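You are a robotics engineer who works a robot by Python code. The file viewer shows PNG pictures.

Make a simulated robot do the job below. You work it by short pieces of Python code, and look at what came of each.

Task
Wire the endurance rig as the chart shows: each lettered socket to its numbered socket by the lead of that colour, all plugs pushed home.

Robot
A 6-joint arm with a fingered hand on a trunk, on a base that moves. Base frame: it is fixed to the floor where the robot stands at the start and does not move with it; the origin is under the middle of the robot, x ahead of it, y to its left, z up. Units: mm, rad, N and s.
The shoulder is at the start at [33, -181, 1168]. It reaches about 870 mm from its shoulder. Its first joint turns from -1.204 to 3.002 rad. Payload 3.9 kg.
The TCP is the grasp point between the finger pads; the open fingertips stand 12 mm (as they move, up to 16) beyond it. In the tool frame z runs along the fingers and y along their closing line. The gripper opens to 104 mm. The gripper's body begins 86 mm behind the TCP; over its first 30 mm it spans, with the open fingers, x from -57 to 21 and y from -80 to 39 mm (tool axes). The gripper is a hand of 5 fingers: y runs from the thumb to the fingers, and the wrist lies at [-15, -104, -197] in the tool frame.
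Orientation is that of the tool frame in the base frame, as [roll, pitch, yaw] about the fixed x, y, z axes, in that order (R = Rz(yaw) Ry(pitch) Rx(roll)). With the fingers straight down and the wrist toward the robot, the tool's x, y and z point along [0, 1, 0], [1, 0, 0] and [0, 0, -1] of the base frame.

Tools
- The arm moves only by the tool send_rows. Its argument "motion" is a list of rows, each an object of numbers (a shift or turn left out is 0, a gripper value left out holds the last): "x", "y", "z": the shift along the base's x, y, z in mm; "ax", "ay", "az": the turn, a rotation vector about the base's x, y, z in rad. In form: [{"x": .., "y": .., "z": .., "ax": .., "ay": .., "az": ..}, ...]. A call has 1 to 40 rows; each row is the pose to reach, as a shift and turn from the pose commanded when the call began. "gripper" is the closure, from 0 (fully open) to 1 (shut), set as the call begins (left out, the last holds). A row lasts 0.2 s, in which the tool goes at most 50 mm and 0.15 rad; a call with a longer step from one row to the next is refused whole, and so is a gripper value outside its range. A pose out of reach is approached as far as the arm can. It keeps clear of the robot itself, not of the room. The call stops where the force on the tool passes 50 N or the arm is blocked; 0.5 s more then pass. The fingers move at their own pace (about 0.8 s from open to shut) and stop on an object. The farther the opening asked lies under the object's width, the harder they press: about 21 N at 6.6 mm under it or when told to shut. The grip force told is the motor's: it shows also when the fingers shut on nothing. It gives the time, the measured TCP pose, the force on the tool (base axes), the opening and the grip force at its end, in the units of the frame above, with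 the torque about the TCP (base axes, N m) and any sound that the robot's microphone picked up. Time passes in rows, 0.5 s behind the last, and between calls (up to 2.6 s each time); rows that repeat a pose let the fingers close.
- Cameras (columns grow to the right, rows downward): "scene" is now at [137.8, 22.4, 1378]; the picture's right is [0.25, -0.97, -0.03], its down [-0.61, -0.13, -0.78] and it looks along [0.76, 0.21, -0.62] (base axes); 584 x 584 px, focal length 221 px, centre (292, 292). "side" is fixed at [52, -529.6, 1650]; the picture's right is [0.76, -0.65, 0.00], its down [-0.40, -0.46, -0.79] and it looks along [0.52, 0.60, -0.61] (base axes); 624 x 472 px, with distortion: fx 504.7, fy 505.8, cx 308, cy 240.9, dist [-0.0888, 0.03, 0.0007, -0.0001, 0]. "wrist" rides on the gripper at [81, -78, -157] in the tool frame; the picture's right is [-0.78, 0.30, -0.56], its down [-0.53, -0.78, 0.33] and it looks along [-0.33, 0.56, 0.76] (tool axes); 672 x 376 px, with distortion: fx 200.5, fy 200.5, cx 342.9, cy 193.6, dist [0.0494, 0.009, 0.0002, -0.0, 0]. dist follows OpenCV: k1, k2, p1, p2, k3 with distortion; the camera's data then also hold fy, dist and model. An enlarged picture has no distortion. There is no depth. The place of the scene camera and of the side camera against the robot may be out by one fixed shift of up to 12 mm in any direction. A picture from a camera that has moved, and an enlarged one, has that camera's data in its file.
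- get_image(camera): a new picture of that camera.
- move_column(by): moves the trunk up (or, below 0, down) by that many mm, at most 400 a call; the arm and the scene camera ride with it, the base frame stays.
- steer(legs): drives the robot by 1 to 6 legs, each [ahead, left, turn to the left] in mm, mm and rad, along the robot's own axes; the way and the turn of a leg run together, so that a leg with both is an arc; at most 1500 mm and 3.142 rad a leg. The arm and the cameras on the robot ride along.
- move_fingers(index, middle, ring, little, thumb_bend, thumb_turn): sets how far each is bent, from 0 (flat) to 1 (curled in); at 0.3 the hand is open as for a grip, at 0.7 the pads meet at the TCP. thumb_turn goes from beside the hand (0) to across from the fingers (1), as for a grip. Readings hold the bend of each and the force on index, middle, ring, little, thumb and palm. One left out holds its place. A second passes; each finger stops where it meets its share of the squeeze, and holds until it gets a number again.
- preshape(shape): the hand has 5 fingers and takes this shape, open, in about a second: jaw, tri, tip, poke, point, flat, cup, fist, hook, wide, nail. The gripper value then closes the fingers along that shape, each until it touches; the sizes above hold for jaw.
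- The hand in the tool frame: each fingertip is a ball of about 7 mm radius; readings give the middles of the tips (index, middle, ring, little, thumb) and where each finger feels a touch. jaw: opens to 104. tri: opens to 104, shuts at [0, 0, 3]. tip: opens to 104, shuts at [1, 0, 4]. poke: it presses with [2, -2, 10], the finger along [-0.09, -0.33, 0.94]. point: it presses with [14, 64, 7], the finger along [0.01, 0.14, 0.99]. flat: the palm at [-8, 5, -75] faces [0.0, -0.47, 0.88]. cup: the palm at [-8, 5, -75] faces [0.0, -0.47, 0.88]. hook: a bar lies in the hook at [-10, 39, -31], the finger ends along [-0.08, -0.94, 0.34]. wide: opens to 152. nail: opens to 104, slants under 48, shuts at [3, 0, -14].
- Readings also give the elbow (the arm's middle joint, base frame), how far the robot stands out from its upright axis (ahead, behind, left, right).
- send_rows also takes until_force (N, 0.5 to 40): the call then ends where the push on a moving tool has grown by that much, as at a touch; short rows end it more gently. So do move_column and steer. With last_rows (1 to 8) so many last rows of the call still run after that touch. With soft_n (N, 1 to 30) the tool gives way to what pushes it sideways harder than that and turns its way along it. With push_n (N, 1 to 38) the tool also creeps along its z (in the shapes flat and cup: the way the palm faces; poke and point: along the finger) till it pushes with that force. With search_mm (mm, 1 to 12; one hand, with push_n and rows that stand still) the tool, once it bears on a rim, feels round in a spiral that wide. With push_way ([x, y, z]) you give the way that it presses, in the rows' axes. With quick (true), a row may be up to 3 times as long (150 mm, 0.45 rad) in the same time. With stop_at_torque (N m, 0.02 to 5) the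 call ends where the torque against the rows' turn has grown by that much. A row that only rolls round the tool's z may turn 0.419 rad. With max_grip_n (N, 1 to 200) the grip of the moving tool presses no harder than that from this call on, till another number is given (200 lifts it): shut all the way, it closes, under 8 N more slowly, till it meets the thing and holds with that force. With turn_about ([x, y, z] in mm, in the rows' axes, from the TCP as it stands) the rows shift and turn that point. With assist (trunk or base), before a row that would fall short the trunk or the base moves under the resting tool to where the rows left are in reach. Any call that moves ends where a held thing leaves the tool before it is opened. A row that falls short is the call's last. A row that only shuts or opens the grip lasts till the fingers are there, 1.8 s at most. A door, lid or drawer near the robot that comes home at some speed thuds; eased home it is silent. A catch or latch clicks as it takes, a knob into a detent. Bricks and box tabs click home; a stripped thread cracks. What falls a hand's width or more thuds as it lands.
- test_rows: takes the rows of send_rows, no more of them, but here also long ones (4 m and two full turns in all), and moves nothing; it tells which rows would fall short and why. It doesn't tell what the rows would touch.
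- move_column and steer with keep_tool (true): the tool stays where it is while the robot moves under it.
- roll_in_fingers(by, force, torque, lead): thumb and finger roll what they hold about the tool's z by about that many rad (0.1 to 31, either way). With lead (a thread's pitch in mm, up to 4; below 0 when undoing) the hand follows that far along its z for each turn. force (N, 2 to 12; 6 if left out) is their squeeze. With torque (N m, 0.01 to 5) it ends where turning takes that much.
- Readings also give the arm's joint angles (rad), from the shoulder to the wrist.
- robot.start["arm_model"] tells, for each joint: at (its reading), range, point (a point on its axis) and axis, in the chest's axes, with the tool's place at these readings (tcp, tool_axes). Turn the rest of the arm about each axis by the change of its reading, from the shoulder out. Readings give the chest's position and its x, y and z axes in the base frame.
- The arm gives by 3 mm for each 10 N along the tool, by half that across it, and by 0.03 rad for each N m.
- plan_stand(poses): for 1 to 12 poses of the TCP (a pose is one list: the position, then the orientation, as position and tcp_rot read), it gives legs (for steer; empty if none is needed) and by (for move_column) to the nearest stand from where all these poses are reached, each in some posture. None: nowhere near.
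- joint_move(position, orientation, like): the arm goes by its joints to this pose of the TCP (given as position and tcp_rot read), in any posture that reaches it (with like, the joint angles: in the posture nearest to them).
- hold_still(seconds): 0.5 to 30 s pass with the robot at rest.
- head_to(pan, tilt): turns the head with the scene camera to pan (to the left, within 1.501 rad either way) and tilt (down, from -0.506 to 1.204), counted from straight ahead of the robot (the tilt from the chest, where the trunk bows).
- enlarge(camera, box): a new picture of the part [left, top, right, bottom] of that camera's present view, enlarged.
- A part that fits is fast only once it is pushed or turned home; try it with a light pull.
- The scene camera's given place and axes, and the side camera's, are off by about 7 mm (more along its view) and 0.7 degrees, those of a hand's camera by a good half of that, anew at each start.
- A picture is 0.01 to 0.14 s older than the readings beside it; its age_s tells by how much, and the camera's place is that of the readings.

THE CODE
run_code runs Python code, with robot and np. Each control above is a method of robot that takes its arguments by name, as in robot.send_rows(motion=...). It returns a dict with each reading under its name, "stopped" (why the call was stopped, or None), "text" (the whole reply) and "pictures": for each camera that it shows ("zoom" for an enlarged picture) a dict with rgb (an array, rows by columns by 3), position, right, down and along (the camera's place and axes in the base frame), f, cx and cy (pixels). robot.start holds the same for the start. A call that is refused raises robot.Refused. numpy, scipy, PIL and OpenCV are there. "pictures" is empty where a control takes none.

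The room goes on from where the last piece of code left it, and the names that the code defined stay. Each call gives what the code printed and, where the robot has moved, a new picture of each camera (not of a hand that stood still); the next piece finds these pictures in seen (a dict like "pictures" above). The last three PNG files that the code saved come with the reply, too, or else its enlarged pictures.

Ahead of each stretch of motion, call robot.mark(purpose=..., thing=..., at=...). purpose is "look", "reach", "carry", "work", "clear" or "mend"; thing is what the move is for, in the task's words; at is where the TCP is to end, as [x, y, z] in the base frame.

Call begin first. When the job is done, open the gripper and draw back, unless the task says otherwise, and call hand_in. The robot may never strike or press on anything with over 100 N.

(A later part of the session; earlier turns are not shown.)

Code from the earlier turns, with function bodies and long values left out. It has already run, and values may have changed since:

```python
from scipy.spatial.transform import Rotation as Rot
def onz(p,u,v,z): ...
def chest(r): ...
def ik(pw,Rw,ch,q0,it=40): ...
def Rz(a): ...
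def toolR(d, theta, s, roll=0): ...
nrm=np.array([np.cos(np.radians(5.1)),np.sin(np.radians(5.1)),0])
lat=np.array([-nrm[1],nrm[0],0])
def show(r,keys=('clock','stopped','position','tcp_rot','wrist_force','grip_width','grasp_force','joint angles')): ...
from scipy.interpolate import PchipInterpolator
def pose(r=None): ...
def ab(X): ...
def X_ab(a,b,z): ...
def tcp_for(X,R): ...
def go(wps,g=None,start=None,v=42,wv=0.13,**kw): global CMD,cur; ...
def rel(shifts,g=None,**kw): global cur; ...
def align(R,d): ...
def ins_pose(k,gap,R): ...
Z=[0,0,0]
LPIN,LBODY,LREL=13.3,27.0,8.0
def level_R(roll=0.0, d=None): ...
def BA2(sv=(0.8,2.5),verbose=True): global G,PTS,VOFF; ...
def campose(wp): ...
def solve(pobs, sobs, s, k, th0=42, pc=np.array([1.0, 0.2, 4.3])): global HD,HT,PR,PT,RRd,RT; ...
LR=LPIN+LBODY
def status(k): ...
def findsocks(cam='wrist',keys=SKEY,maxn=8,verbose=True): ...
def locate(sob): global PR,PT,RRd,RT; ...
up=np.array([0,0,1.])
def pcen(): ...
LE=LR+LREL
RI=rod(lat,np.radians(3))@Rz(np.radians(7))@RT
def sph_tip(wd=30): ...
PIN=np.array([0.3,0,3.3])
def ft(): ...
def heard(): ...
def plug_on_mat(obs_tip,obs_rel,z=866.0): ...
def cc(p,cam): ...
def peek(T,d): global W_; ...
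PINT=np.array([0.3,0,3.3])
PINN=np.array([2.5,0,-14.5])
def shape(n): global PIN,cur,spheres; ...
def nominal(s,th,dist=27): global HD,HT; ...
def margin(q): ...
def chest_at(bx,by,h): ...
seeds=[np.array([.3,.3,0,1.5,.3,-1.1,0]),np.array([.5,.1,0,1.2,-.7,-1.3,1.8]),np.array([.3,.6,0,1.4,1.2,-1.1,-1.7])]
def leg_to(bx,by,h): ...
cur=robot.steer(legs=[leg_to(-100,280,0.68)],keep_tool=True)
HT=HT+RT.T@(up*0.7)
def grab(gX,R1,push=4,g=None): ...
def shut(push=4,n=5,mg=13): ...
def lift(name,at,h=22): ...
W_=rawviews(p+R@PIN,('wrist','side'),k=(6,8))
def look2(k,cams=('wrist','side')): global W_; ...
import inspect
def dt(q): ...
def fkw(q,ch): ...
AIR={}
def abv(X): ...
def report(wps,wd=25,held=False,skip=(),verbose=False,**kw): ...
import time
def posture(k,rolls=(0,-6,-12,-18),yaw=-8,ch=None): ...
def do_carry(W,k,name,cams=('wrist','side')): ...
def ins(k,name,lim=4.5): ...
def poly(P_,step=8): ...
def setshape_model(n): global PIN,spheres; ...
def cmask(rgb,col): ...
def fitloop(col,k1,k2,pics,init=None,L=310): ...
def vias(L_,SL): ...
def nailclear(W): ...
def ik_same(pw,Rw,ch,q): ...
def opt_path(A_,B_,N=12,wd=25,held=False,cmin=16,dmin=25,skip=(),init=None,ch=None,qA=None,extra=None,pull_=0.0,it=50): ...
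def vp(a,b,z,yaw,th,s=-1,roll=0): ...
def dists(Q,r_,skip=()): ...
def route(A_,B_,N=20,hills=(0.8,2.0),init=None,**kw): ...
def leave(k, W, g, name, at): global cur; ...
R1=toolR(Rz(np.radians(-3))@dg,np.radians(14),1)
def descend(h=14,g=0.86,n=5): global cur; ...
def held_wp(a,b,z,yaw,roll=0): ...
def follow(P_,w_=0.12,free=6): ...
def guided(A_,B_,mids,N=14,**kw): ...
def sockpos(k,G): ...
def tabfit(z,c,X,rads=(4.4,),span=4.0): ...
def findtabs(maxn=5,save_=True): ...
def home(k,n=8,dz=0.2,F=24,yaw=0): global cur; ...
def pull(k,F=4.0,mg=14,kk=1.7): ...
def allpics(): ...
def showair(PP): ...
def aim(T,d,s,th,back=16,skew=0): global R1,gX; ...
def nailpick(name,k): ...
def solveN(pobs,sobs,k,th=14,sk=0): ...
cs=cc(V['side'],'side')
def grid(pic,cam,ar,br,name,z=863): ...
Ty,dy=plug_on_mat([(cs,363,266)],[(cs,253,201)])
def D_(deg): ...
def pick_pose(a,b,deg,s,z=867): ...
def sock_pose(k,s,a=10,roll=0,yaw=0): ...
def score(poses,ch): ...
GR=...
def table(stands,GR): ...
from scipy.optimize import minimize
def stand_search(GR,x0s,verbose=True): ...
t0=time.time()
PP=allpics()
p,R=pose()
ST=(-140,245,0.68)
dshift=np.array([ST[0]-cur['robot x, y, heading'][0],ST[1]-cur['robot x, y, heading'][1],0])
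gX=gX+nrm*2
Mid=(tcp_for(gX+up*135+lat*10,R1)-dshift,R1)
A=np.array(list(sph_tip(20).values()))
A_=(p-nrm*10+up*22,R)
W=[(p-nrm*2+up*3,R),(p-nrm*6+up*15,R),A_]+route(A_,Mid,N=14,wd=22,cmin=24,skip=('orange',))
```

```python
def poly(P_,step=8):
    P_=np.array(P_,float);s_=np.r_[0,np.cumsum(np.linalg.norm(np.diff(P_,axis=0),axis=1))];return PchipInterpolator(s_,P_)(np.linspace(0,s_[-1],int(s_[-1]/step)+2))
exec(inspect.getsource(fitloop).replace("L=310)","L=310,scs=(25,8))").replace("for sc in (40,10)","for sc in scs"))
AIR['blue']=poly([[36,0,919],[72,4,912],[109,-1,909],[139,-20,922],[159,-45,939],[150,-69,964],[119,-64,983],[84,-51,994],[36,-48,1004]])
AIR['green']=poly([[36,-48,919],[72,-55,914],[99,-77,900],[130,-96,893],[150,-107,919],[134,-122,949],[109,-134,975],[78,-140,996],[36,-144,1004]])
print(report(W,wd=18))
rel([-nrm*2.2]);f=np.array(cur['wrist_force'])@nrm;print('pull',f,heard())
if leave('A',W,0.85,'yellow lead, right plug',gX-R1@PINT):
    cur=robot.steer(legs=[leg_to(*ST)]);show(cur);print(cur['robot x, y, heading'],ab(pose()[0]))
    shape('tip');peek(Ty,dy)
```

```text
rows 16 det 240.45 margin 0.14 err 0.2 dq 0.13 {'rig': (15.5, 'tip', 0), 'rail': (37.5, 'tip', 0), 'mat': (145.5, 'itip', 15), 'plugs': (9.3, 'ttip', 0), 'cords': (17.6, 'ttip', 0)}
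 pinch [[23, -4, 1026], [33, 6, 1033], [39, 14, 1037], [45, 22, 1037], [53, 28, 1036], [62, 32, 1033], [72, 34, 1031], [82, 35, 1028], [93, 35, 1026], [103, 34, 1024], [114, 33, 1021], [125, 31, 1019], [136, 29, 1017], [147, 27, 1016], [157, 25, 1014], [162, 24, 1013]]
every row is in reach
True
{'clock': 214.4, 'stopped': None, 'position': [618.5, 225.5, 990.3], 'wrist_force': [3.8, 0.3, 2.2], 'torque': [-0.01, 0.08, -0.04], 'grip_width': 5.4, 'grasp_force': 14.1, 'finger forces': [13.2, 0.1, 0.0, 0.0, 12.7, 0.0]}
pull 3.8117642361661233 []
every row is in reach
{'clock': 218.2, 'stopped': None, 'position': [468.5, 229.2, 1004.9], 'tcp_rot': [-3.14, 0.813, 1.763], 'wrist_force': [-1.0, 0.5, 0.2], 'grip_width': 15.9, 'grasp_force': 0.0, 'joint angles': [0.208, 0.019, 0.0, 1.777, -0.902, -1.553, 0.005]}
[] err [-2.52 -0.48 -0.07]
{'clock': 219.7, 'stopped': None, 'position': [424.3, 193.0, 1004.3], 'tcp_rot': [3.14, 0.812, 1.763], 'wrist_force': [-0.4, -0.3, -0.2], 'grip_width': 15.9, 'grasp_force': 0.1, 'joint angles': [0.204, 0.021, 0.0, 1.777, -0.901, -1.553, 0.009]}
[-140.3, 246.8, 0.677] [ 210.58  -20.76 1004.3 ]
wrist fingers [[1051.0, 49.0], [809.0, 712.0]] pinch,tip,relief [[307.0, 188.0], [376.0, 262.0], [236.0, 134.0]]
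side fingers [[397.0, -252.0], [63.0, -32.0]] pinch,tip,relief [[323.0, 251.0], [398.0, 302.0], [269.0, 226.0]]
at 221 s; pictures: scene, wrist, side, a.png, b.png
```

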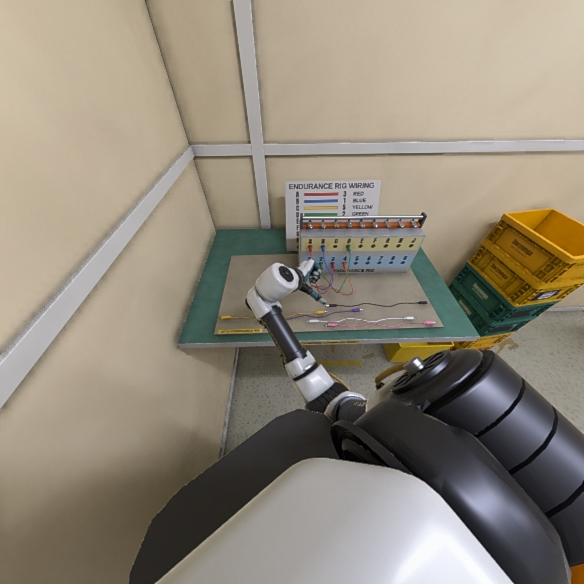

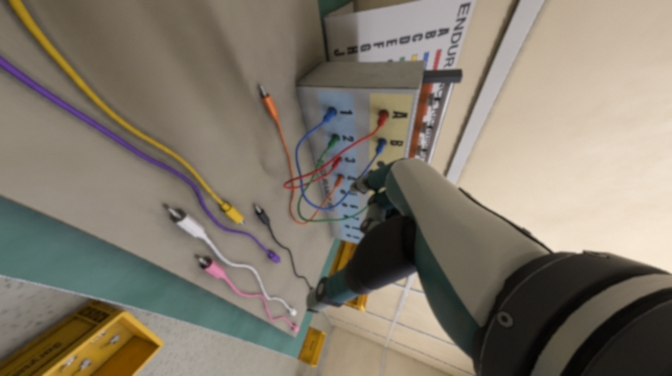

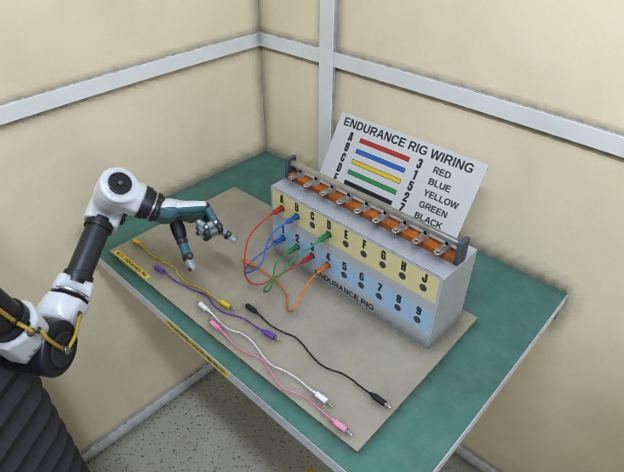

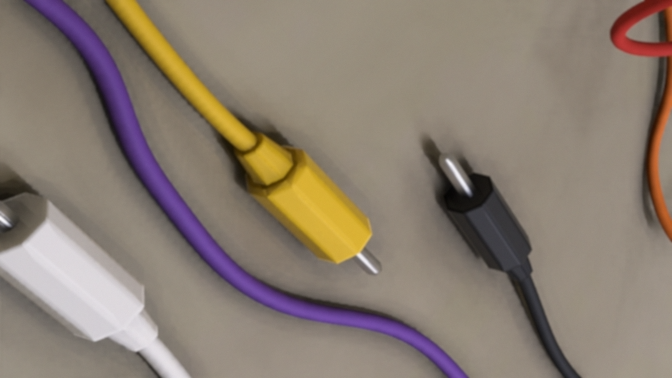

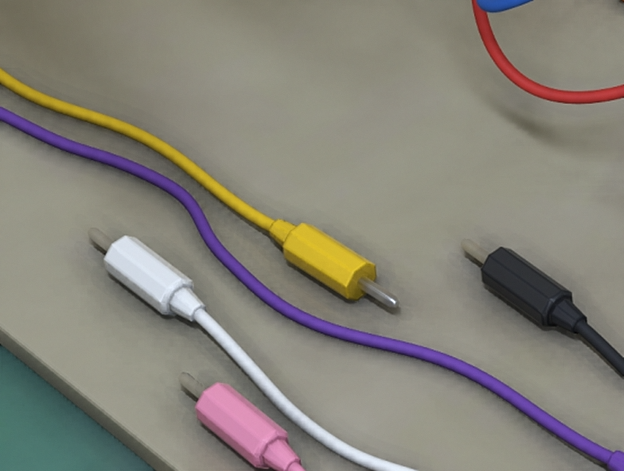

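```python
cw,cs=cc(W_['wrist'],'wrist'),cc(W_['side'],'side')
T2,d2=plug_on_mat([(cw,379,271),(cs,397,304)],[(cw,247,144),(cs,272,226)])
Ty,dy=T2,d2;aim(Ty,dy,-1,47,16);gX=gX+nrm*2
p,R=pose()
W=[(p-up*12,R),(tcp_for(gX+up*70-dy*5,R1),R1),(tcp_for(gX+up*14,R1),R1)]
robot.mark(purpose='reach',thing='yellow lead, right plug',at=tcp_for(gX,R1).tolist())
if report(W,wd=40,v=24):
    go(W,g=0.86,v=24);ft();peek(Ty,dy)
```

```text
tri [204.61 -61.26 867.05] [0.0, 0.0] spread [[204.0, -62.4], [204.1, -60.4]]
   tri [210.06 -13.2  867.64] [0.0, 0.0] spread [[209.3, -14.6], [209.1, -11.7]]
tip [204.04 -61.41 866.  ] dir -79.1 len 48.6
rows 7 det 243.06 margin 0.11 err 0.2 dq 0.06 {'rig': (164.9, 'ipip', 6), 'rail': (186.9, 'ipip', 6), 'mat': (13.7, 'itip', 6), 'plugs': (122.1, 'ipip', 5), 'cords': (16.1, 'itip', 3)}
 pinch [[208, -21, 992], [207, -23, 971], [206, -26, 951], [206, -28, 931], [205, -30, 911], [205, -32, 891], [205, -32, 881]]
every row is in reach
{'clock': 222.5, 'stopped': None, 'position': [429.1, 184.0, 883.5], 'tcp_rot': [3.142, 0.815, 1.762], 'wrist_force': [-0.6, 1.0, -0.2], 'grip_width': 14.3, 'grasp_force': 0.1, 'joint angles': [0.094, 0.051, 0.0, 1.492, -0.916, -1.312, 0.326]}
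  err [-1.16 -0.15 -0.47] [0.3  0.07 0.02]
  tips [2.6, 6.8, 1.8] [0.6, -8.7, 1.0] touch None
wrist fingers [[386.0, 164.0], [367.0, 257.0]] pinch,tip,relief [[303.0, 185.0], [321.0, 267.0], [264.0, 132.0]]
side fingers [[324.0, 202.0], [284.0, 229.0]] pinch,tip,relief [[321.0, 251.0], [391.0, 306.0], [265.0, 228.0]]
at 222 s; pictures: scene, wrist, side, a.png, b.png
```

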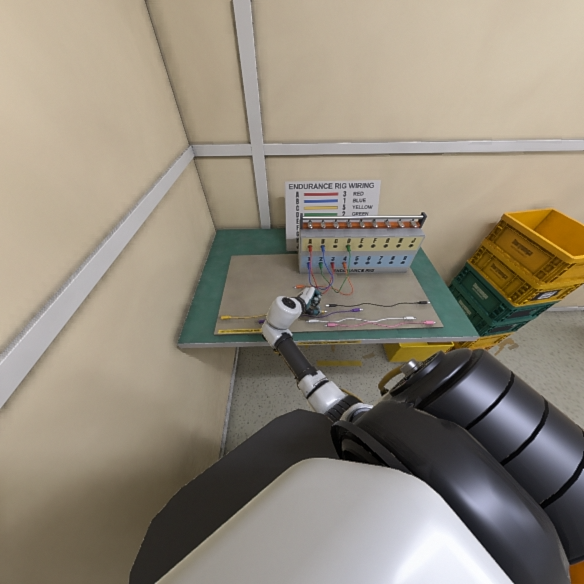

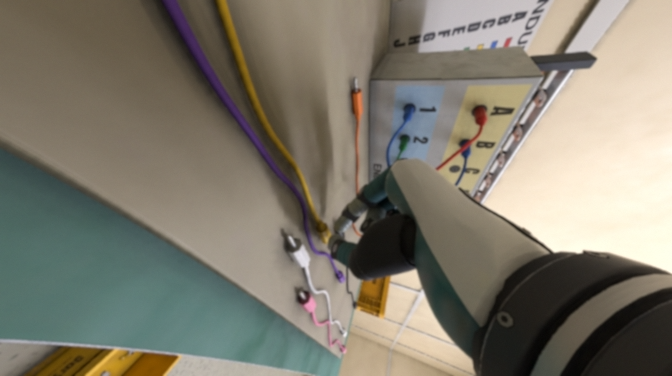

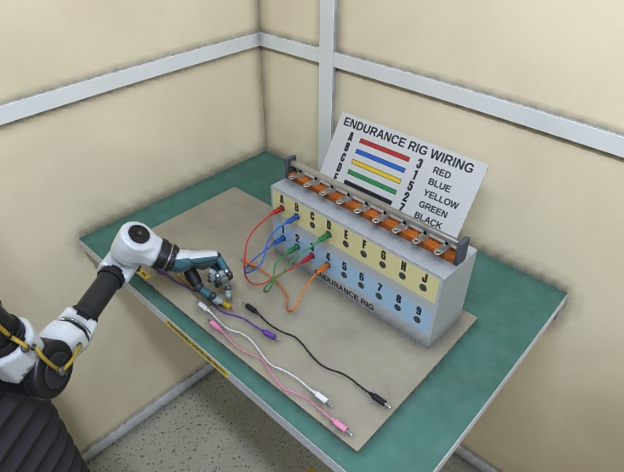

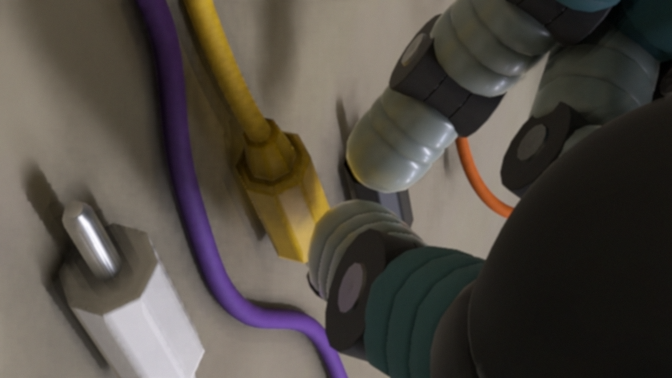

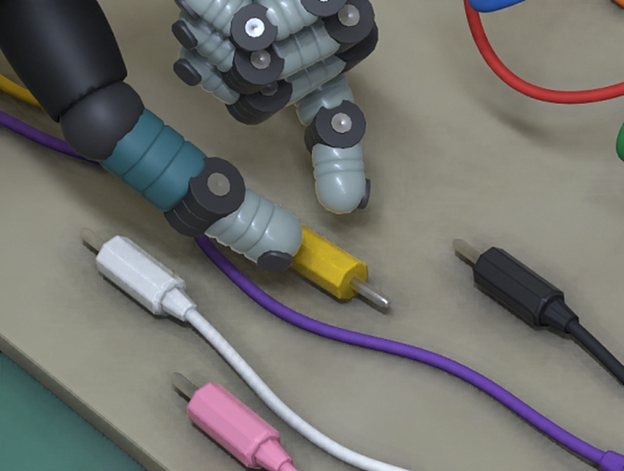

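```python
cw,cs=cc(W_['wrist'],'wrist'),cc(W_['side'],'side')
print(ab(onz(cw,259,133,866)),ab(onz(cs,387,306,866)))
ok=grab(gX,R1,g=0.85);print(ok);peek(Ty,dy)
```

```text
[210.5  -11.08 866.  ] [204.87 -60.63 866.  ]
{'clock': 223.5, 'stopped': None, 'position': [428.7, 183.3, 872.2], 'wrist_force': [-0.6, -0.8, 0.1], 'torque': [0.02, -0.02, 0.01], 'grip_width': 15.7, 'grasp_force': 0.0, 'finger forces': [0.0, 0.1, 0.1, 0.0, 0.0, 0.1]}
{'clock': 224.4, 'stopped': None, 'position': [429.7, 185.0, 869.8], 'wrist_force': [-1.2, 0.6, 3.3], 'torque': [-0.04, 0.05, -0.01], 'grip_width': 15.9, 'grasp_force': 0.1, 'finger forces': [0.3, 0.0, 0.0, 0.0, 0.0, 0.0]}
  tips [-0.1, 14.3, 3.3] [-1.0, -16.7, 2.8] touch None
  pinch [205.64 -31.37 867.32] target [205.15 -32.27 867.5 ]
False
wrist fingers [[331.0, 112.0], [276.0, 287.0]] pinch,tip,relief [[305.0, 187.0], [315.0, 269.0], [272.0, 136.0]]
side fingers [[355.0, 222.0], [274.0, 283.0]] pinch,tip,relief [[321.0, 251.0], [391.0, 306.0], [265.0, 228.0]]
at 224 s; pictures: scene, wrist, side, a.png, b.png
```

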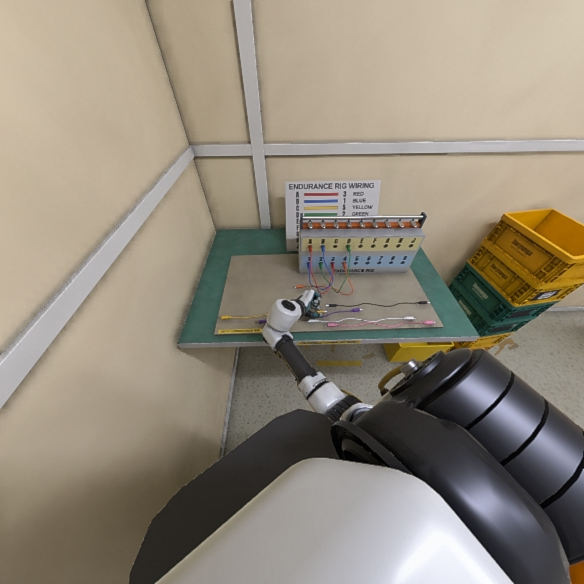

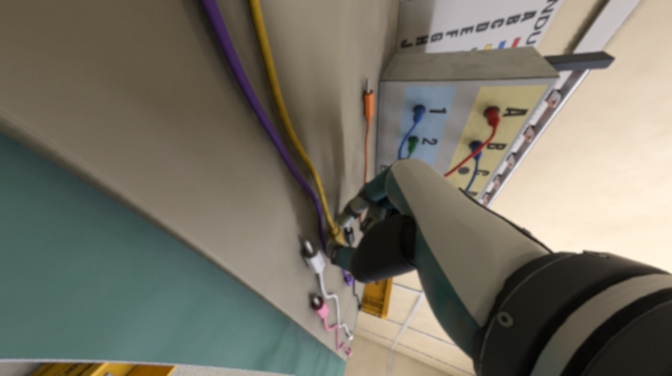

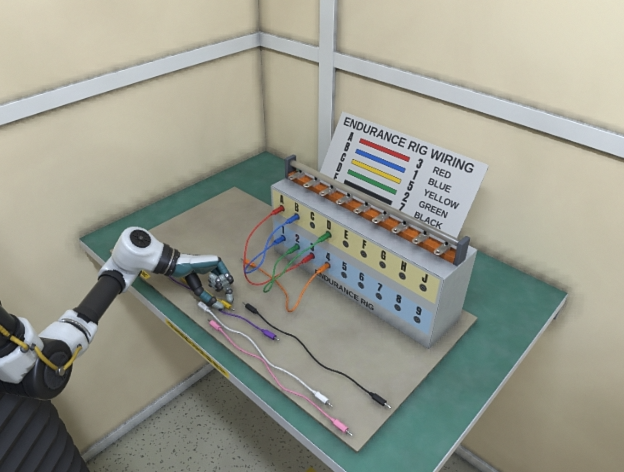

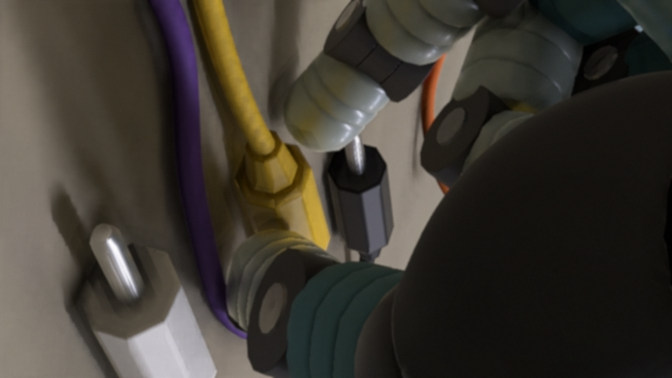

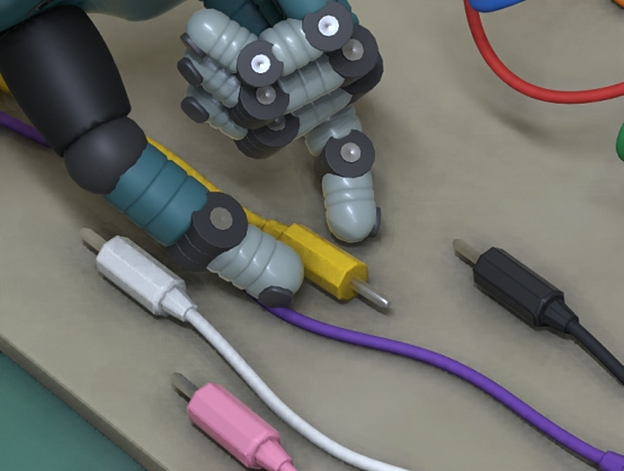

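```python
rel([Z]*4,g=0.885,push_n=4,push_way=[0,0,-1]);ft();p,R=pose();pc_,Rc_=campose(robot.get_image(camera='wrist')['pictures']['wrist']);print(ab(p+R@PIN),ab(pc_+Rc_@PIN));peek(Ty,dy)
```

```text
{'clock': 225.9, 'stopped': None, 'position': [429.9, 184.8, 869.7], 'wrist_force': [-1.4, 2.5, 6.1], 'torque': [0.03, -0.05, -0.01], 'grip_width': 11.4, 'grasp_force': 2.5, 'finger forces': [6.9, 0.1, 0.0, 0.0, 2.5, 0.0]}
  tips [0.8, 9.6, 2.5] [-1.1, -12.0, 1.9] touch [[2.7, 9.1, 8.6], None, None, None, [1.1, -7.1, 4.3]]
[205.43 -31.59 867.22] [204.87 -30.35 867.12]
wrist fingers [[319.0, 131.0], [288.0, 257.0]] pinch,tip,relief [[303.0, 186.0], [314.0, 267.0], [271.0, 134.0]]
side fingers [[341.0, 230.0], [286.0, 271.0]] pinch,tip,relief [[321.0, 251.0], [391.0, 306.0], [265.0, 228.0]]
at 226 s; pictures: scene, wrist, side, a.png, b.png
```

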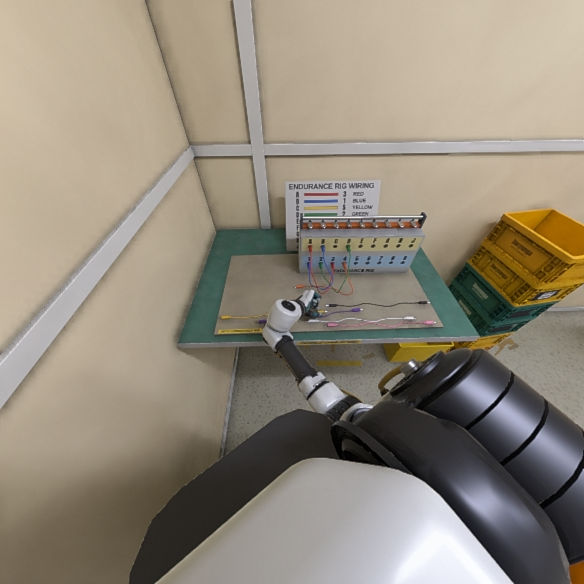

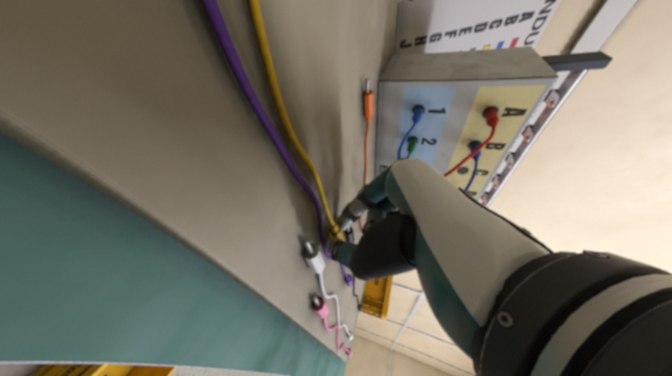

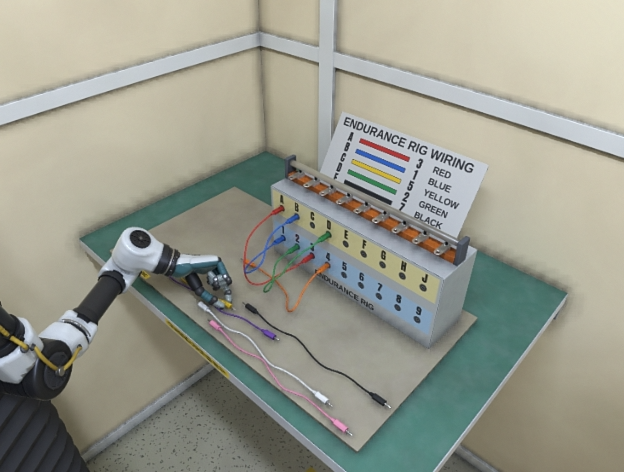

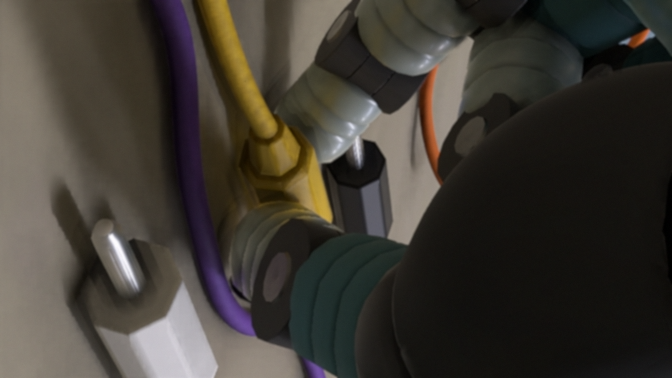

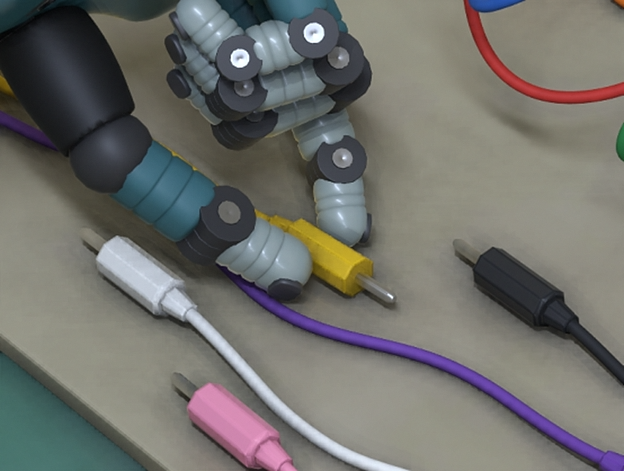

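```python
shut();print(cur['touch'])
if min(cur['finger forces'][0],cur['finger forces'][4])>4:
    print(lift('yellow lead, right plug',sockpos('5',G)-nrm*40))
nominal(-1,47,29);look2('5')
```

```text
{'clock': 227.8, 'stopped': None, 'position': [430.1, 184.5, 870.3], 'wrist_force': [0.8, -0.5, 1.9], 'torque': [-0.03, -0.01, 0.01], 'grip_width': 9.8, 'grasp_force': 12.5, 'finger forces': [10.5, 0.0, 0.0, 0.0, 10.0, 0.1]}
  tips [1.1, 9.1, 2.9] [-0.6, -10.2, 1.5] touch [[1.6, 4.9, 4.0], None, None, None, [0.0, -6.0, 4.4]]
  pinch [205.28 -31.9  867.82]
[[1.6, 4.9, 4.0], None, None, None, [0.0, -6.0, 4.4]]
{'clock': 229.1, 'stopped': None, 'position': [430.0, 183.6, 891.6], 'wrist_force': [-0.1, 0.5, 0.1], 'torque': [-0.02, -0.04, -0.01], 'grip_width': 9.6, 'grasp_force': 12.9, 'finger forces': [9.4, 0.0, 0.0, 0.0, 10.2, 0.0]}
  tips [1.1, 9.1, 2.9] [-0.9, -10.8, 1.4] touch [[2.4, 5.1, 4.0], None, None, None, [1.4, -5.9, 4.3]]
True
wrist tip,front,rear,relief,socket [[354.0, 246.0], [344.0, 215.0], [322.0, 139.0], [313.0, 111.0], [651.0, -42.0]]
side tip,front,rear,relief,socket [[372.0, 274.0], [337.0, 252.0], [267.0, 210.0], [245.0, 196.0], [1240.0, 55.0]]
at 229 s; pictures: scene, wrist, side, a.png, b.png
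```

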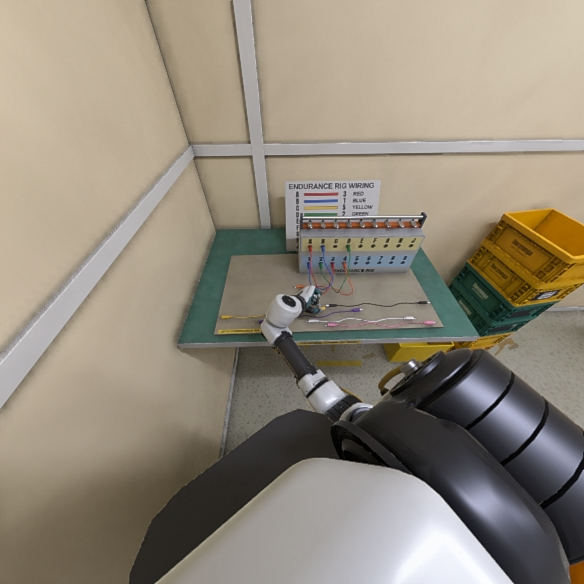

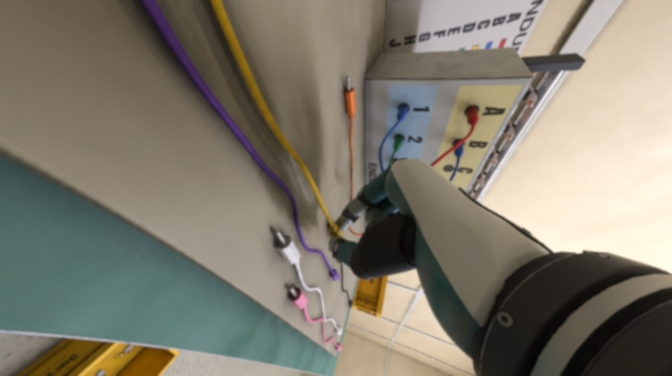

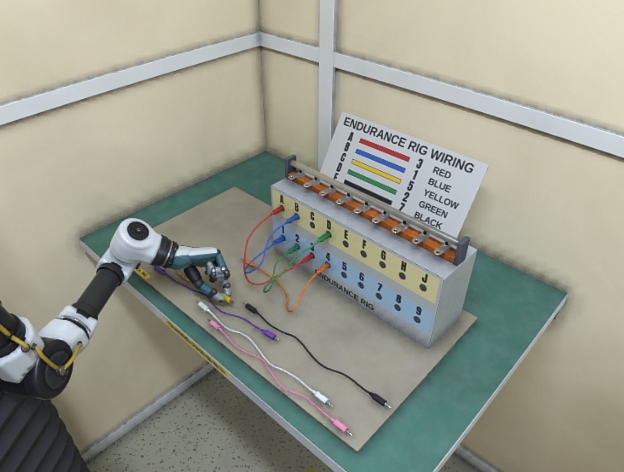

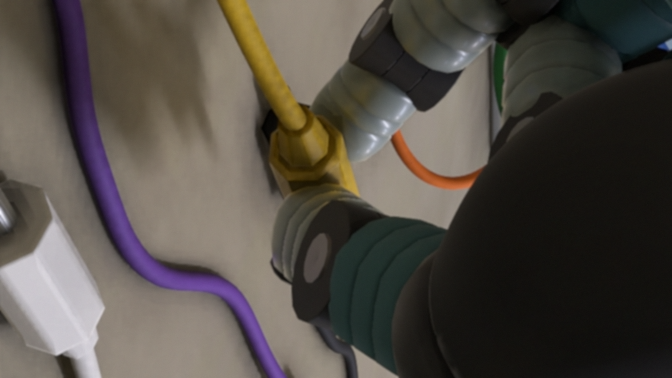

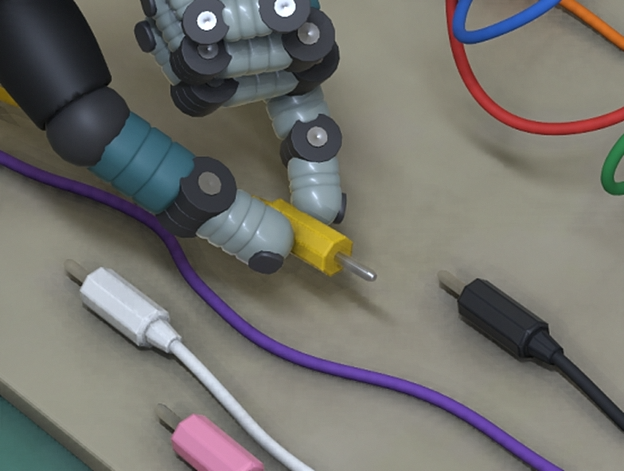

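```python
e=solve([('wrist',W_['wrist'],LE,293,120),('wrist',W_['wrist'],LR,303,151),('side',W_['side'],0,374,277),('side',W_['side'],LPIN,339,258)],[],-1,'5',47,pc=pcen())
posture('5',rolls=(0,-6,-12))
AIR['orange']=poly([(36,-144,919),(70,-148,905),(110,-165,872),(135,-150,862)])
p,R=pose();R3=Rz(np.radians(-8))@level_R(np.radians(-8));p3=ins_pose('5',11,R3)-lat*2
A_=(p+up*10+dy*6,R);B_=(p3-nrm*12+up*1.5,R3)
mids=[held_wp(198,-110,925,-72),held_wp(168,-190,932,-52,-4),held_wp(110,-215,930,-25,-8)]
W=[A_]+guided(A_,B_,mids,N=14,wd=10,held=True,cmin=16)+[(p3,R3)]
report(W,wd=10,held=True,v=32,wv=0.12)
```

```text
HT [-20.02  -1.8   25.06] theta 43.0 skew 0.5 pinch from tip 30.3 dpose [ 0.32 -0.16  0.02  0.04 -0.    0.02  0.    0.  ]
res [-0.4  0.4  0.9 -0.7 -0.  -0.1 -0.1  0.2] [] [-0.9  1.1 -1. ]
tip - socket (a,b,z) [202.71 129.65 -30.78] yaw -83.3 pitch 4.0
0 [(-102.66, 0.91, 0.1), (-94.98, 0.99, 0.2), (-67.25, 1.07, 0.0), (-55.58, 1.0, 0.0)] [ 0.28  0.99  0.    0.94  1.74 -0.87 -2.08] {'rig': (8.8, 'lpip', 0), 'rail': (32.9, 'lpip', 0), 'mat': (53.8, 'itip', 0), 'plug4': (16.4, 'idip', 0), 'plugD': (14.9, 'lmcp', 0)}
-6 [(-109.24, 1.01, 0.0), (-94.54, 1.09, 0.1), (-77.61, 1.06, 0.0), (-66.28, 1.01, 0.0)] [ 0.24  0.98  0.    1.05  1.56 -0.84 -1.96] {'rig': (8.8, 'lpip', 0), 'rail': (33.6, 'lpip', 0), 'mat': (52.3, 'itip', 0), 'plug4': (14.0, 'idip', 0), 'plugD': (5.1, 'lmcp', 0)}
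-12 [(-117.15, 1.08, 0.1), (-100.03, 1.06, 0.1), (-92.89, 1.02, 0.3), (-82.44, 1.05, 0.0)] [ 0.22  0.96  0.    1.13  1.37 -0.83 -1.84] {'rig': (8.8, 'lpip', 0), 'rail': (34.7, 'lpip', 0), 'mat': (50.9, 'itip', 0), 'plug4': (11.8, 'idip', 0), 'plugD': (-4.0, 'lmcp', 0)}
rows 14 det 30.63 margin 0.13 err 0.1 dq 0.44 {'rig': (10.0, 'pin', 13), 'rail': (32.0, 'pin', 13), 'mat': (31.6, 'rear', 0), 'plugs': (12.5, 'lmcp', 13), 'cords': (3.1, 'imcp', 12)}
 pinch [[205, -42, 901], [205, -72, 911], [203, -100, 920], [196, -129, 925], [185, -157, 928], [172, -179, 929], [155, -196, 930], [137, -206, 930], [119, -211, 930], [102, -213, 930], [87, -212, 929], [70, -203, 926], [53, -188, 923], [40, -188, 921]]
every row is in reach
at 229 s; pictures: scene, wrist, side
```

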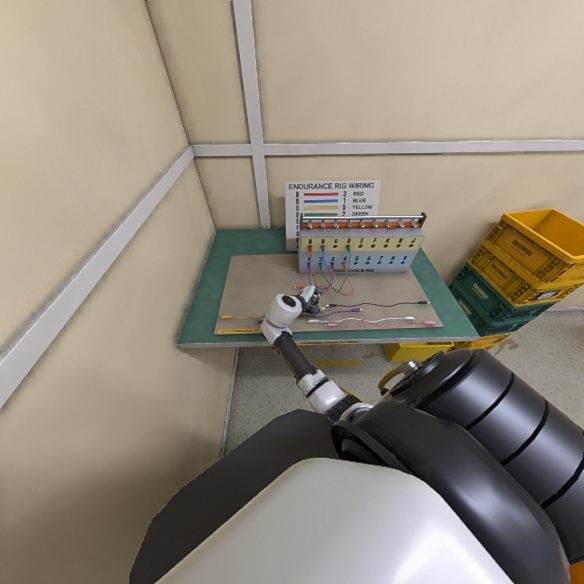

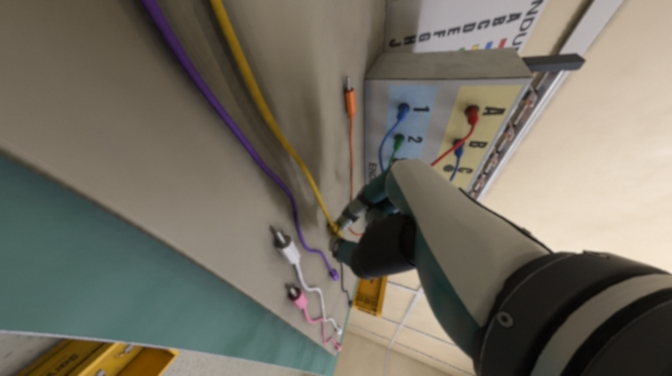

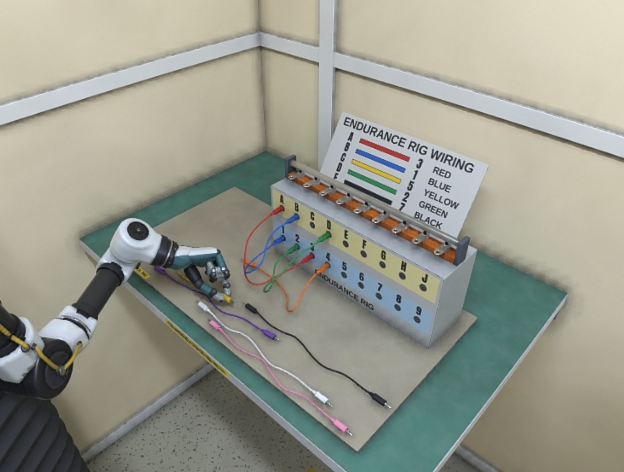

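```python
R3=Rz(np.radians(-7))@level_R(np.radians(0));p3=ins_pose('5',11,R3)-lat*3;B_=(p3-nrm*12+up*1.5,R3)
mids=[held_wp(198,-110,925,-72),held_wp(168,-190,930,-54,-2),held_wp(110,-215,926,-30,-3)]
W=[A_]+guided(A_,B_,mids,N=14,wd=10,held=True,cmin=16,dmin=35)+[(p3,R3)]
if report(W,wd=10,held=True,v=32,wv=0.12):
    robot.mark(purpose='carry',thing='yellow lead, right plug to socket 5',at=W[-1][0].tolist())
    go(W,v=32,wv=0.12);ft();print(cur['finger forces'],heard());look2('5')
```

```text
rows 14 det 37.19 margin 0.13 err 0.2 dq 0.5 {'rig': (10.0, 'pin', 13), 'rail': (32.0, 'pin', 13), 'mat': (31.9, 'rear', 0), 'plugs': (19.6, 'itip', 13), 'cords': (10.2, 'imcp', 12)}
 pinch [[205, -43, 902], [205, -73, 912], [202, -103, 921], [194, -133, 925], [182, -162, 927], [166, -186, 928], [146, -201, 927], [126, -209, 926], [107, -212, 925], [90, -212, 924], [74, -209, 923], [62, -202, 922], [53, -190, 923], [40, -189, 922]]
every row is in reach
{'clock': 232.4, 'stopped': None, 'position': [606.3, 40.3, 923.9], 'tcp_rot': [3.138, 0.746, 3.092], 'wrist_force': [0.0, 0.2, 0.0], 'grip_width': 9.3, 'grasp_force': 12.7, 'joint angles': [-0.108, 1.129, 0.0, 1.337, 1.723, -0.511, -1.691]}
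  err [ 0.06  0.81 -0.32] [ 0.16  0.28 -0.01]
  tips [1.1, 9.1, 2.9] [0.0, -10.5, 2.0] touch [[2.3, 4.8, 4.0], None, None, None, [1.3, -6.3, 4.2]]
[8.9, 0.0, 0.0, 0.0, 9.8, 0.0] []
wrist tip,front,rear,relief,socket [[361.0, 250.0], [347.0, 218.0], [311.0, 143.0], [298.0, 115.0], [378.0, 258.0]]
side tip,front,rear,relief,socket [[377.0, 203.0], [340.0, 223.0], [263.0, 265.0], [238.0, 279.0], [397.0, 182.0]]
at 232 s; pictures: scene, wrist, side, a.png, b.png
```

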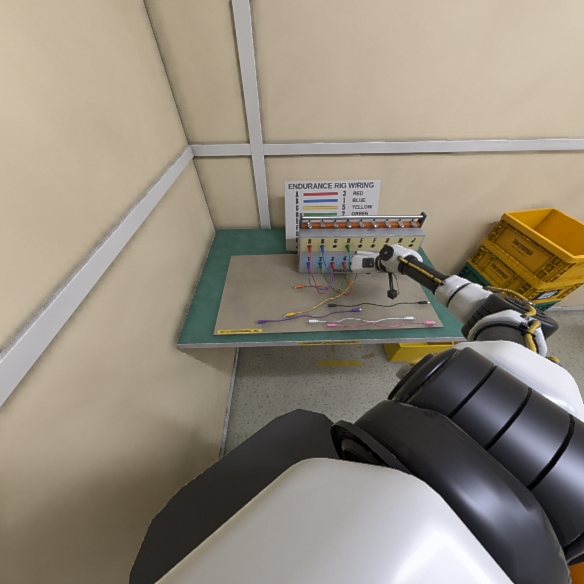

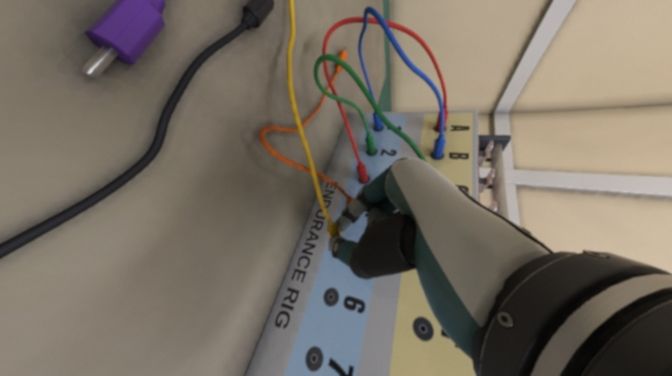

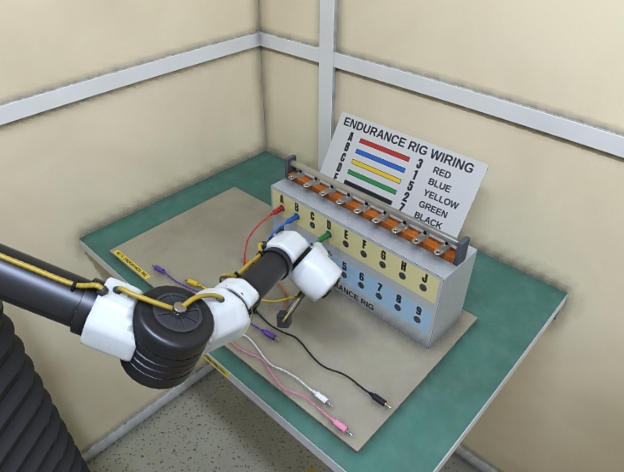

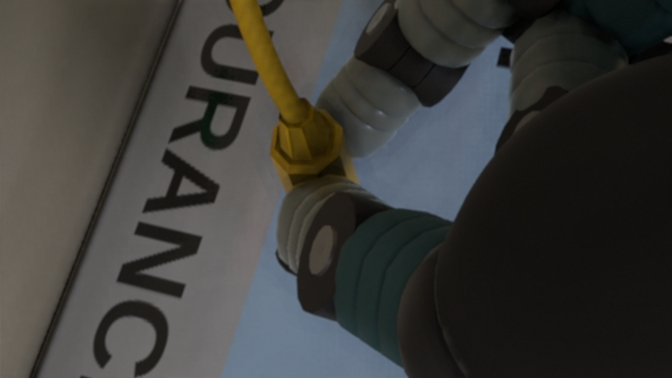

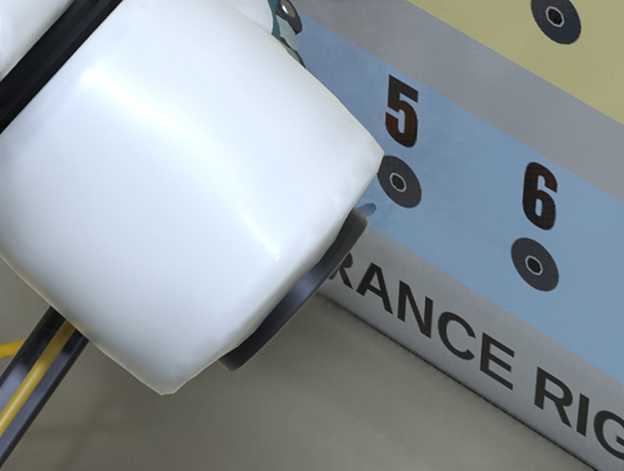

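```python
e=solve([('wrist',W_['wrist'],LE,295,112),('wrist',W_['wrist'],LR,306,143),('side',W_['side'],0,375,207)],findsocks(maxn=4)+[('side',W_['side'],'5',399,182)],-1,'5',44,pc=pcen())
if abs(e[1])<7 and abs(e[2])<6: ins('5','yellow plug into socket 5')
```

```text
F [-1.2   0.96]; 6 [-1.06  0.89]; 7 [-1.09  0.81]; 
HT [-18.65  -3.59  25.06] theta 43.9 skew -1.4 pinch from tip 29.4 dpose [-0.33  0.97  0.83 -0.95 -0.52  0.27  0.    0.  ]
res [ 0.   0.1  0.4 -0.3 -0.1 -0.2] [ 0.4 -0.1  0.  -0.2 -0.  -0.  -2.1  0. ] [-1.1  1.7 -1.1]
tip - socket (a,b,z) [11.37 -2.07 -0.45] yaw -8.8 pitch -1.1
Traceback (most recent call last):
  File "code172", line 2, in <module>
    if abs(e[1])<7 and abs(e[2])<6: ins('5','yellow plug into socket 5')
                                    ~~~^^^^^^^^^^^^^^^^^^^^^^^^^^^^^^^^^
  File "code127", line 4, in ins
    approach(k,depth=12,fstop=4,first=2.5,step=2.0);look2(k)
    ~~~~~~~~^^^^^^^^^^^^^^^^^^^^^^^^^^^^^^^^^^^^^^^
  File "code43", line 10, in approach
    cur=robot.send_rows(motion=rows,until_force=fstop,**kw);show(cur,('clock','stopped','wrist_force','torque','grasp_force','finger forces'));status(k)
Refused: row 1 steps farther than a row can; nothing moved
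at 232 s; pictures: scene, wrist, side, 1060_zoom.png, 1061_zoom.png, 1062_zoom.png
```

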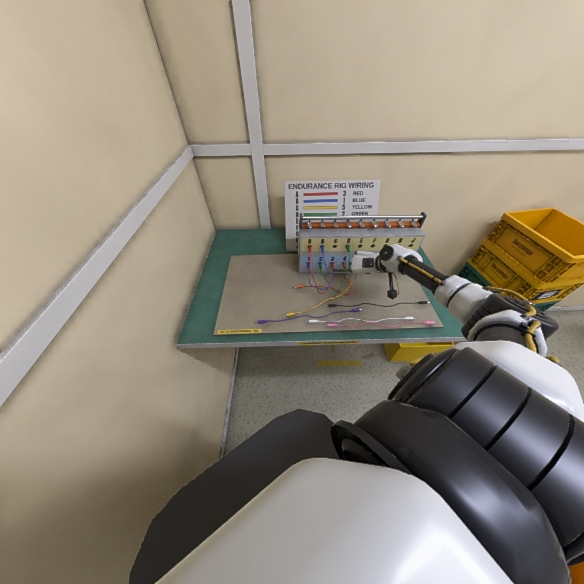

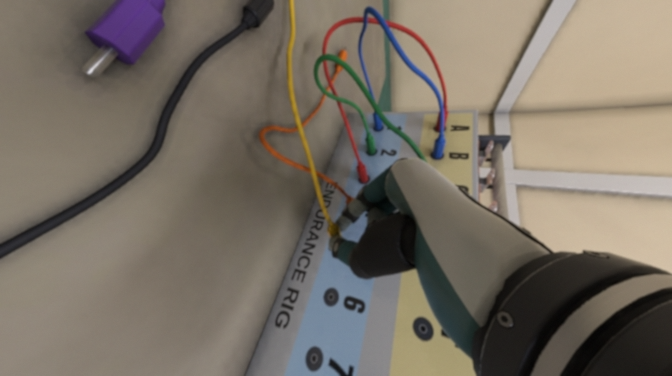

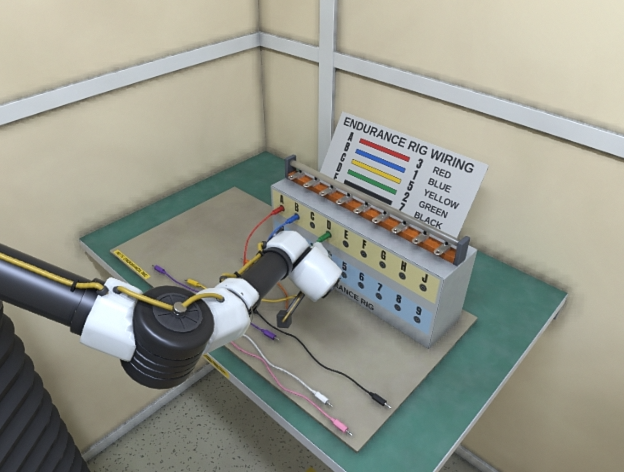

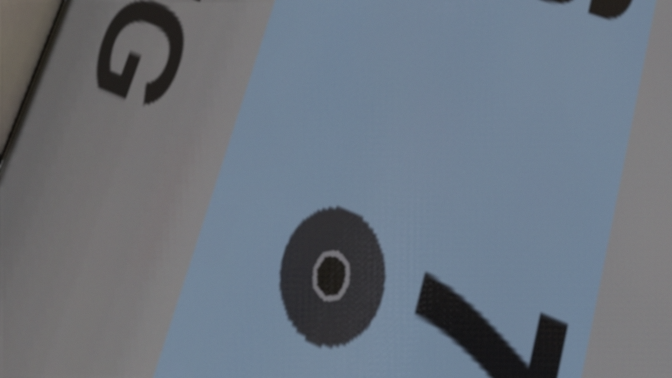

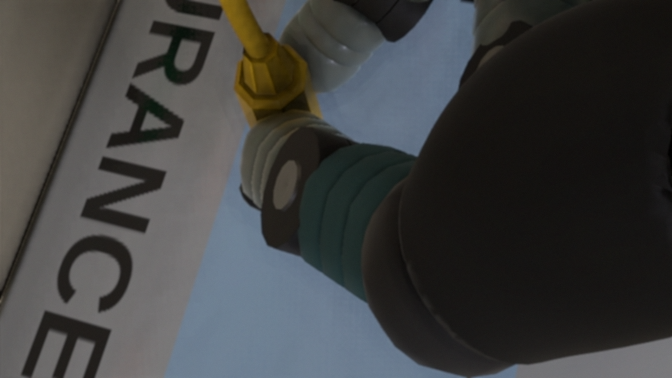

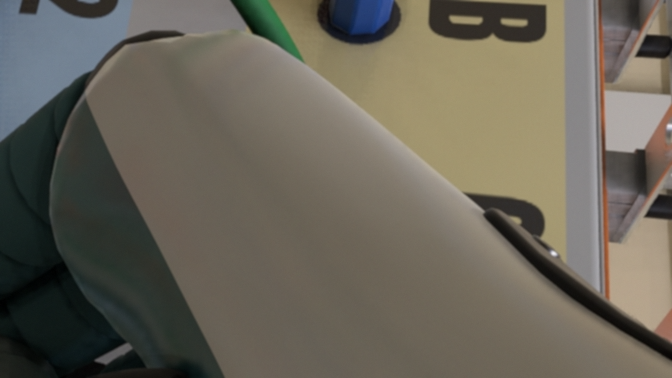

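```python
def approach(k,depth=12,fstop=4,first=2.5,step=2.0,**kw):
    global cur,RI
    RI=align(RT,nrm);gap=(ab(PT+RT@HT)-ab(sockpos(k,G)))[0]
    a=Rot.from_matrix(RI@RT.T).as_rotvec();rows=[]
    gaps=[min(gap-1,first+1.5),min(gap-2,first)]
    while gaps[-1]>-depth: gaps.append(gaps[-1]-step)
    for g_ in gaps:
        d=ins_pose(k,g_,RI)-PT;rows.append(dict(x=float(d[0]),y=float(d[1]),z=float(d[2]),ax=float(a[0]),ay=float(a[1]),az=float(a[2])))
    if np.linalg.norm(a)>0.09: rows.insert(0,{k_:v_*0.55 for k_,v_ in rows[0].items()})
    cur=robot.send_rows(motion=rows,until_force=fstop,**kw);show(cur,('clock','stopped','wrist_force','torque','grasp_force','finger forces'));status(k)
ins('5','yellow plug into socket 5')
```

```text
{'clock': 234.1, 'stopped': "stopped in row 6: the force on the tool changed by as much as was asked; the commanded pose now lies on the row's line, as far along as the tool got", 'wrist_force': [-2.0, -0.5, 0.6], 'torque': [0.02, 0.01, 0.01], 'grasp_force': 12.4, 'finger forces': [9.5, 0.1, 0.1, 0.0, 9.9, 0.0]}
tip - socket [ 2.63  1.31 -1.75] force (in,lat,z) [-2.04 -0.33  0.6 ] touch [[2.2, 4.5, 3.5], None, None, None, [1.1, -6.0, 3.9]] []
wrist tip,front,rear,relief,socket [[364.0, 250.0], [351.0, 216.0], [319.0, 136.0], [307.0, 106.0], [380.0, 260.0]]
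side tip,front,rear,relief,socket [[366.0, 201.0], [333.0, 224.0], [266.0, 272.0], [244.0, 288.0], [373.0, 190.0]]
at 234 s; pictures: scene, wrist, side, a.png, b.png
```

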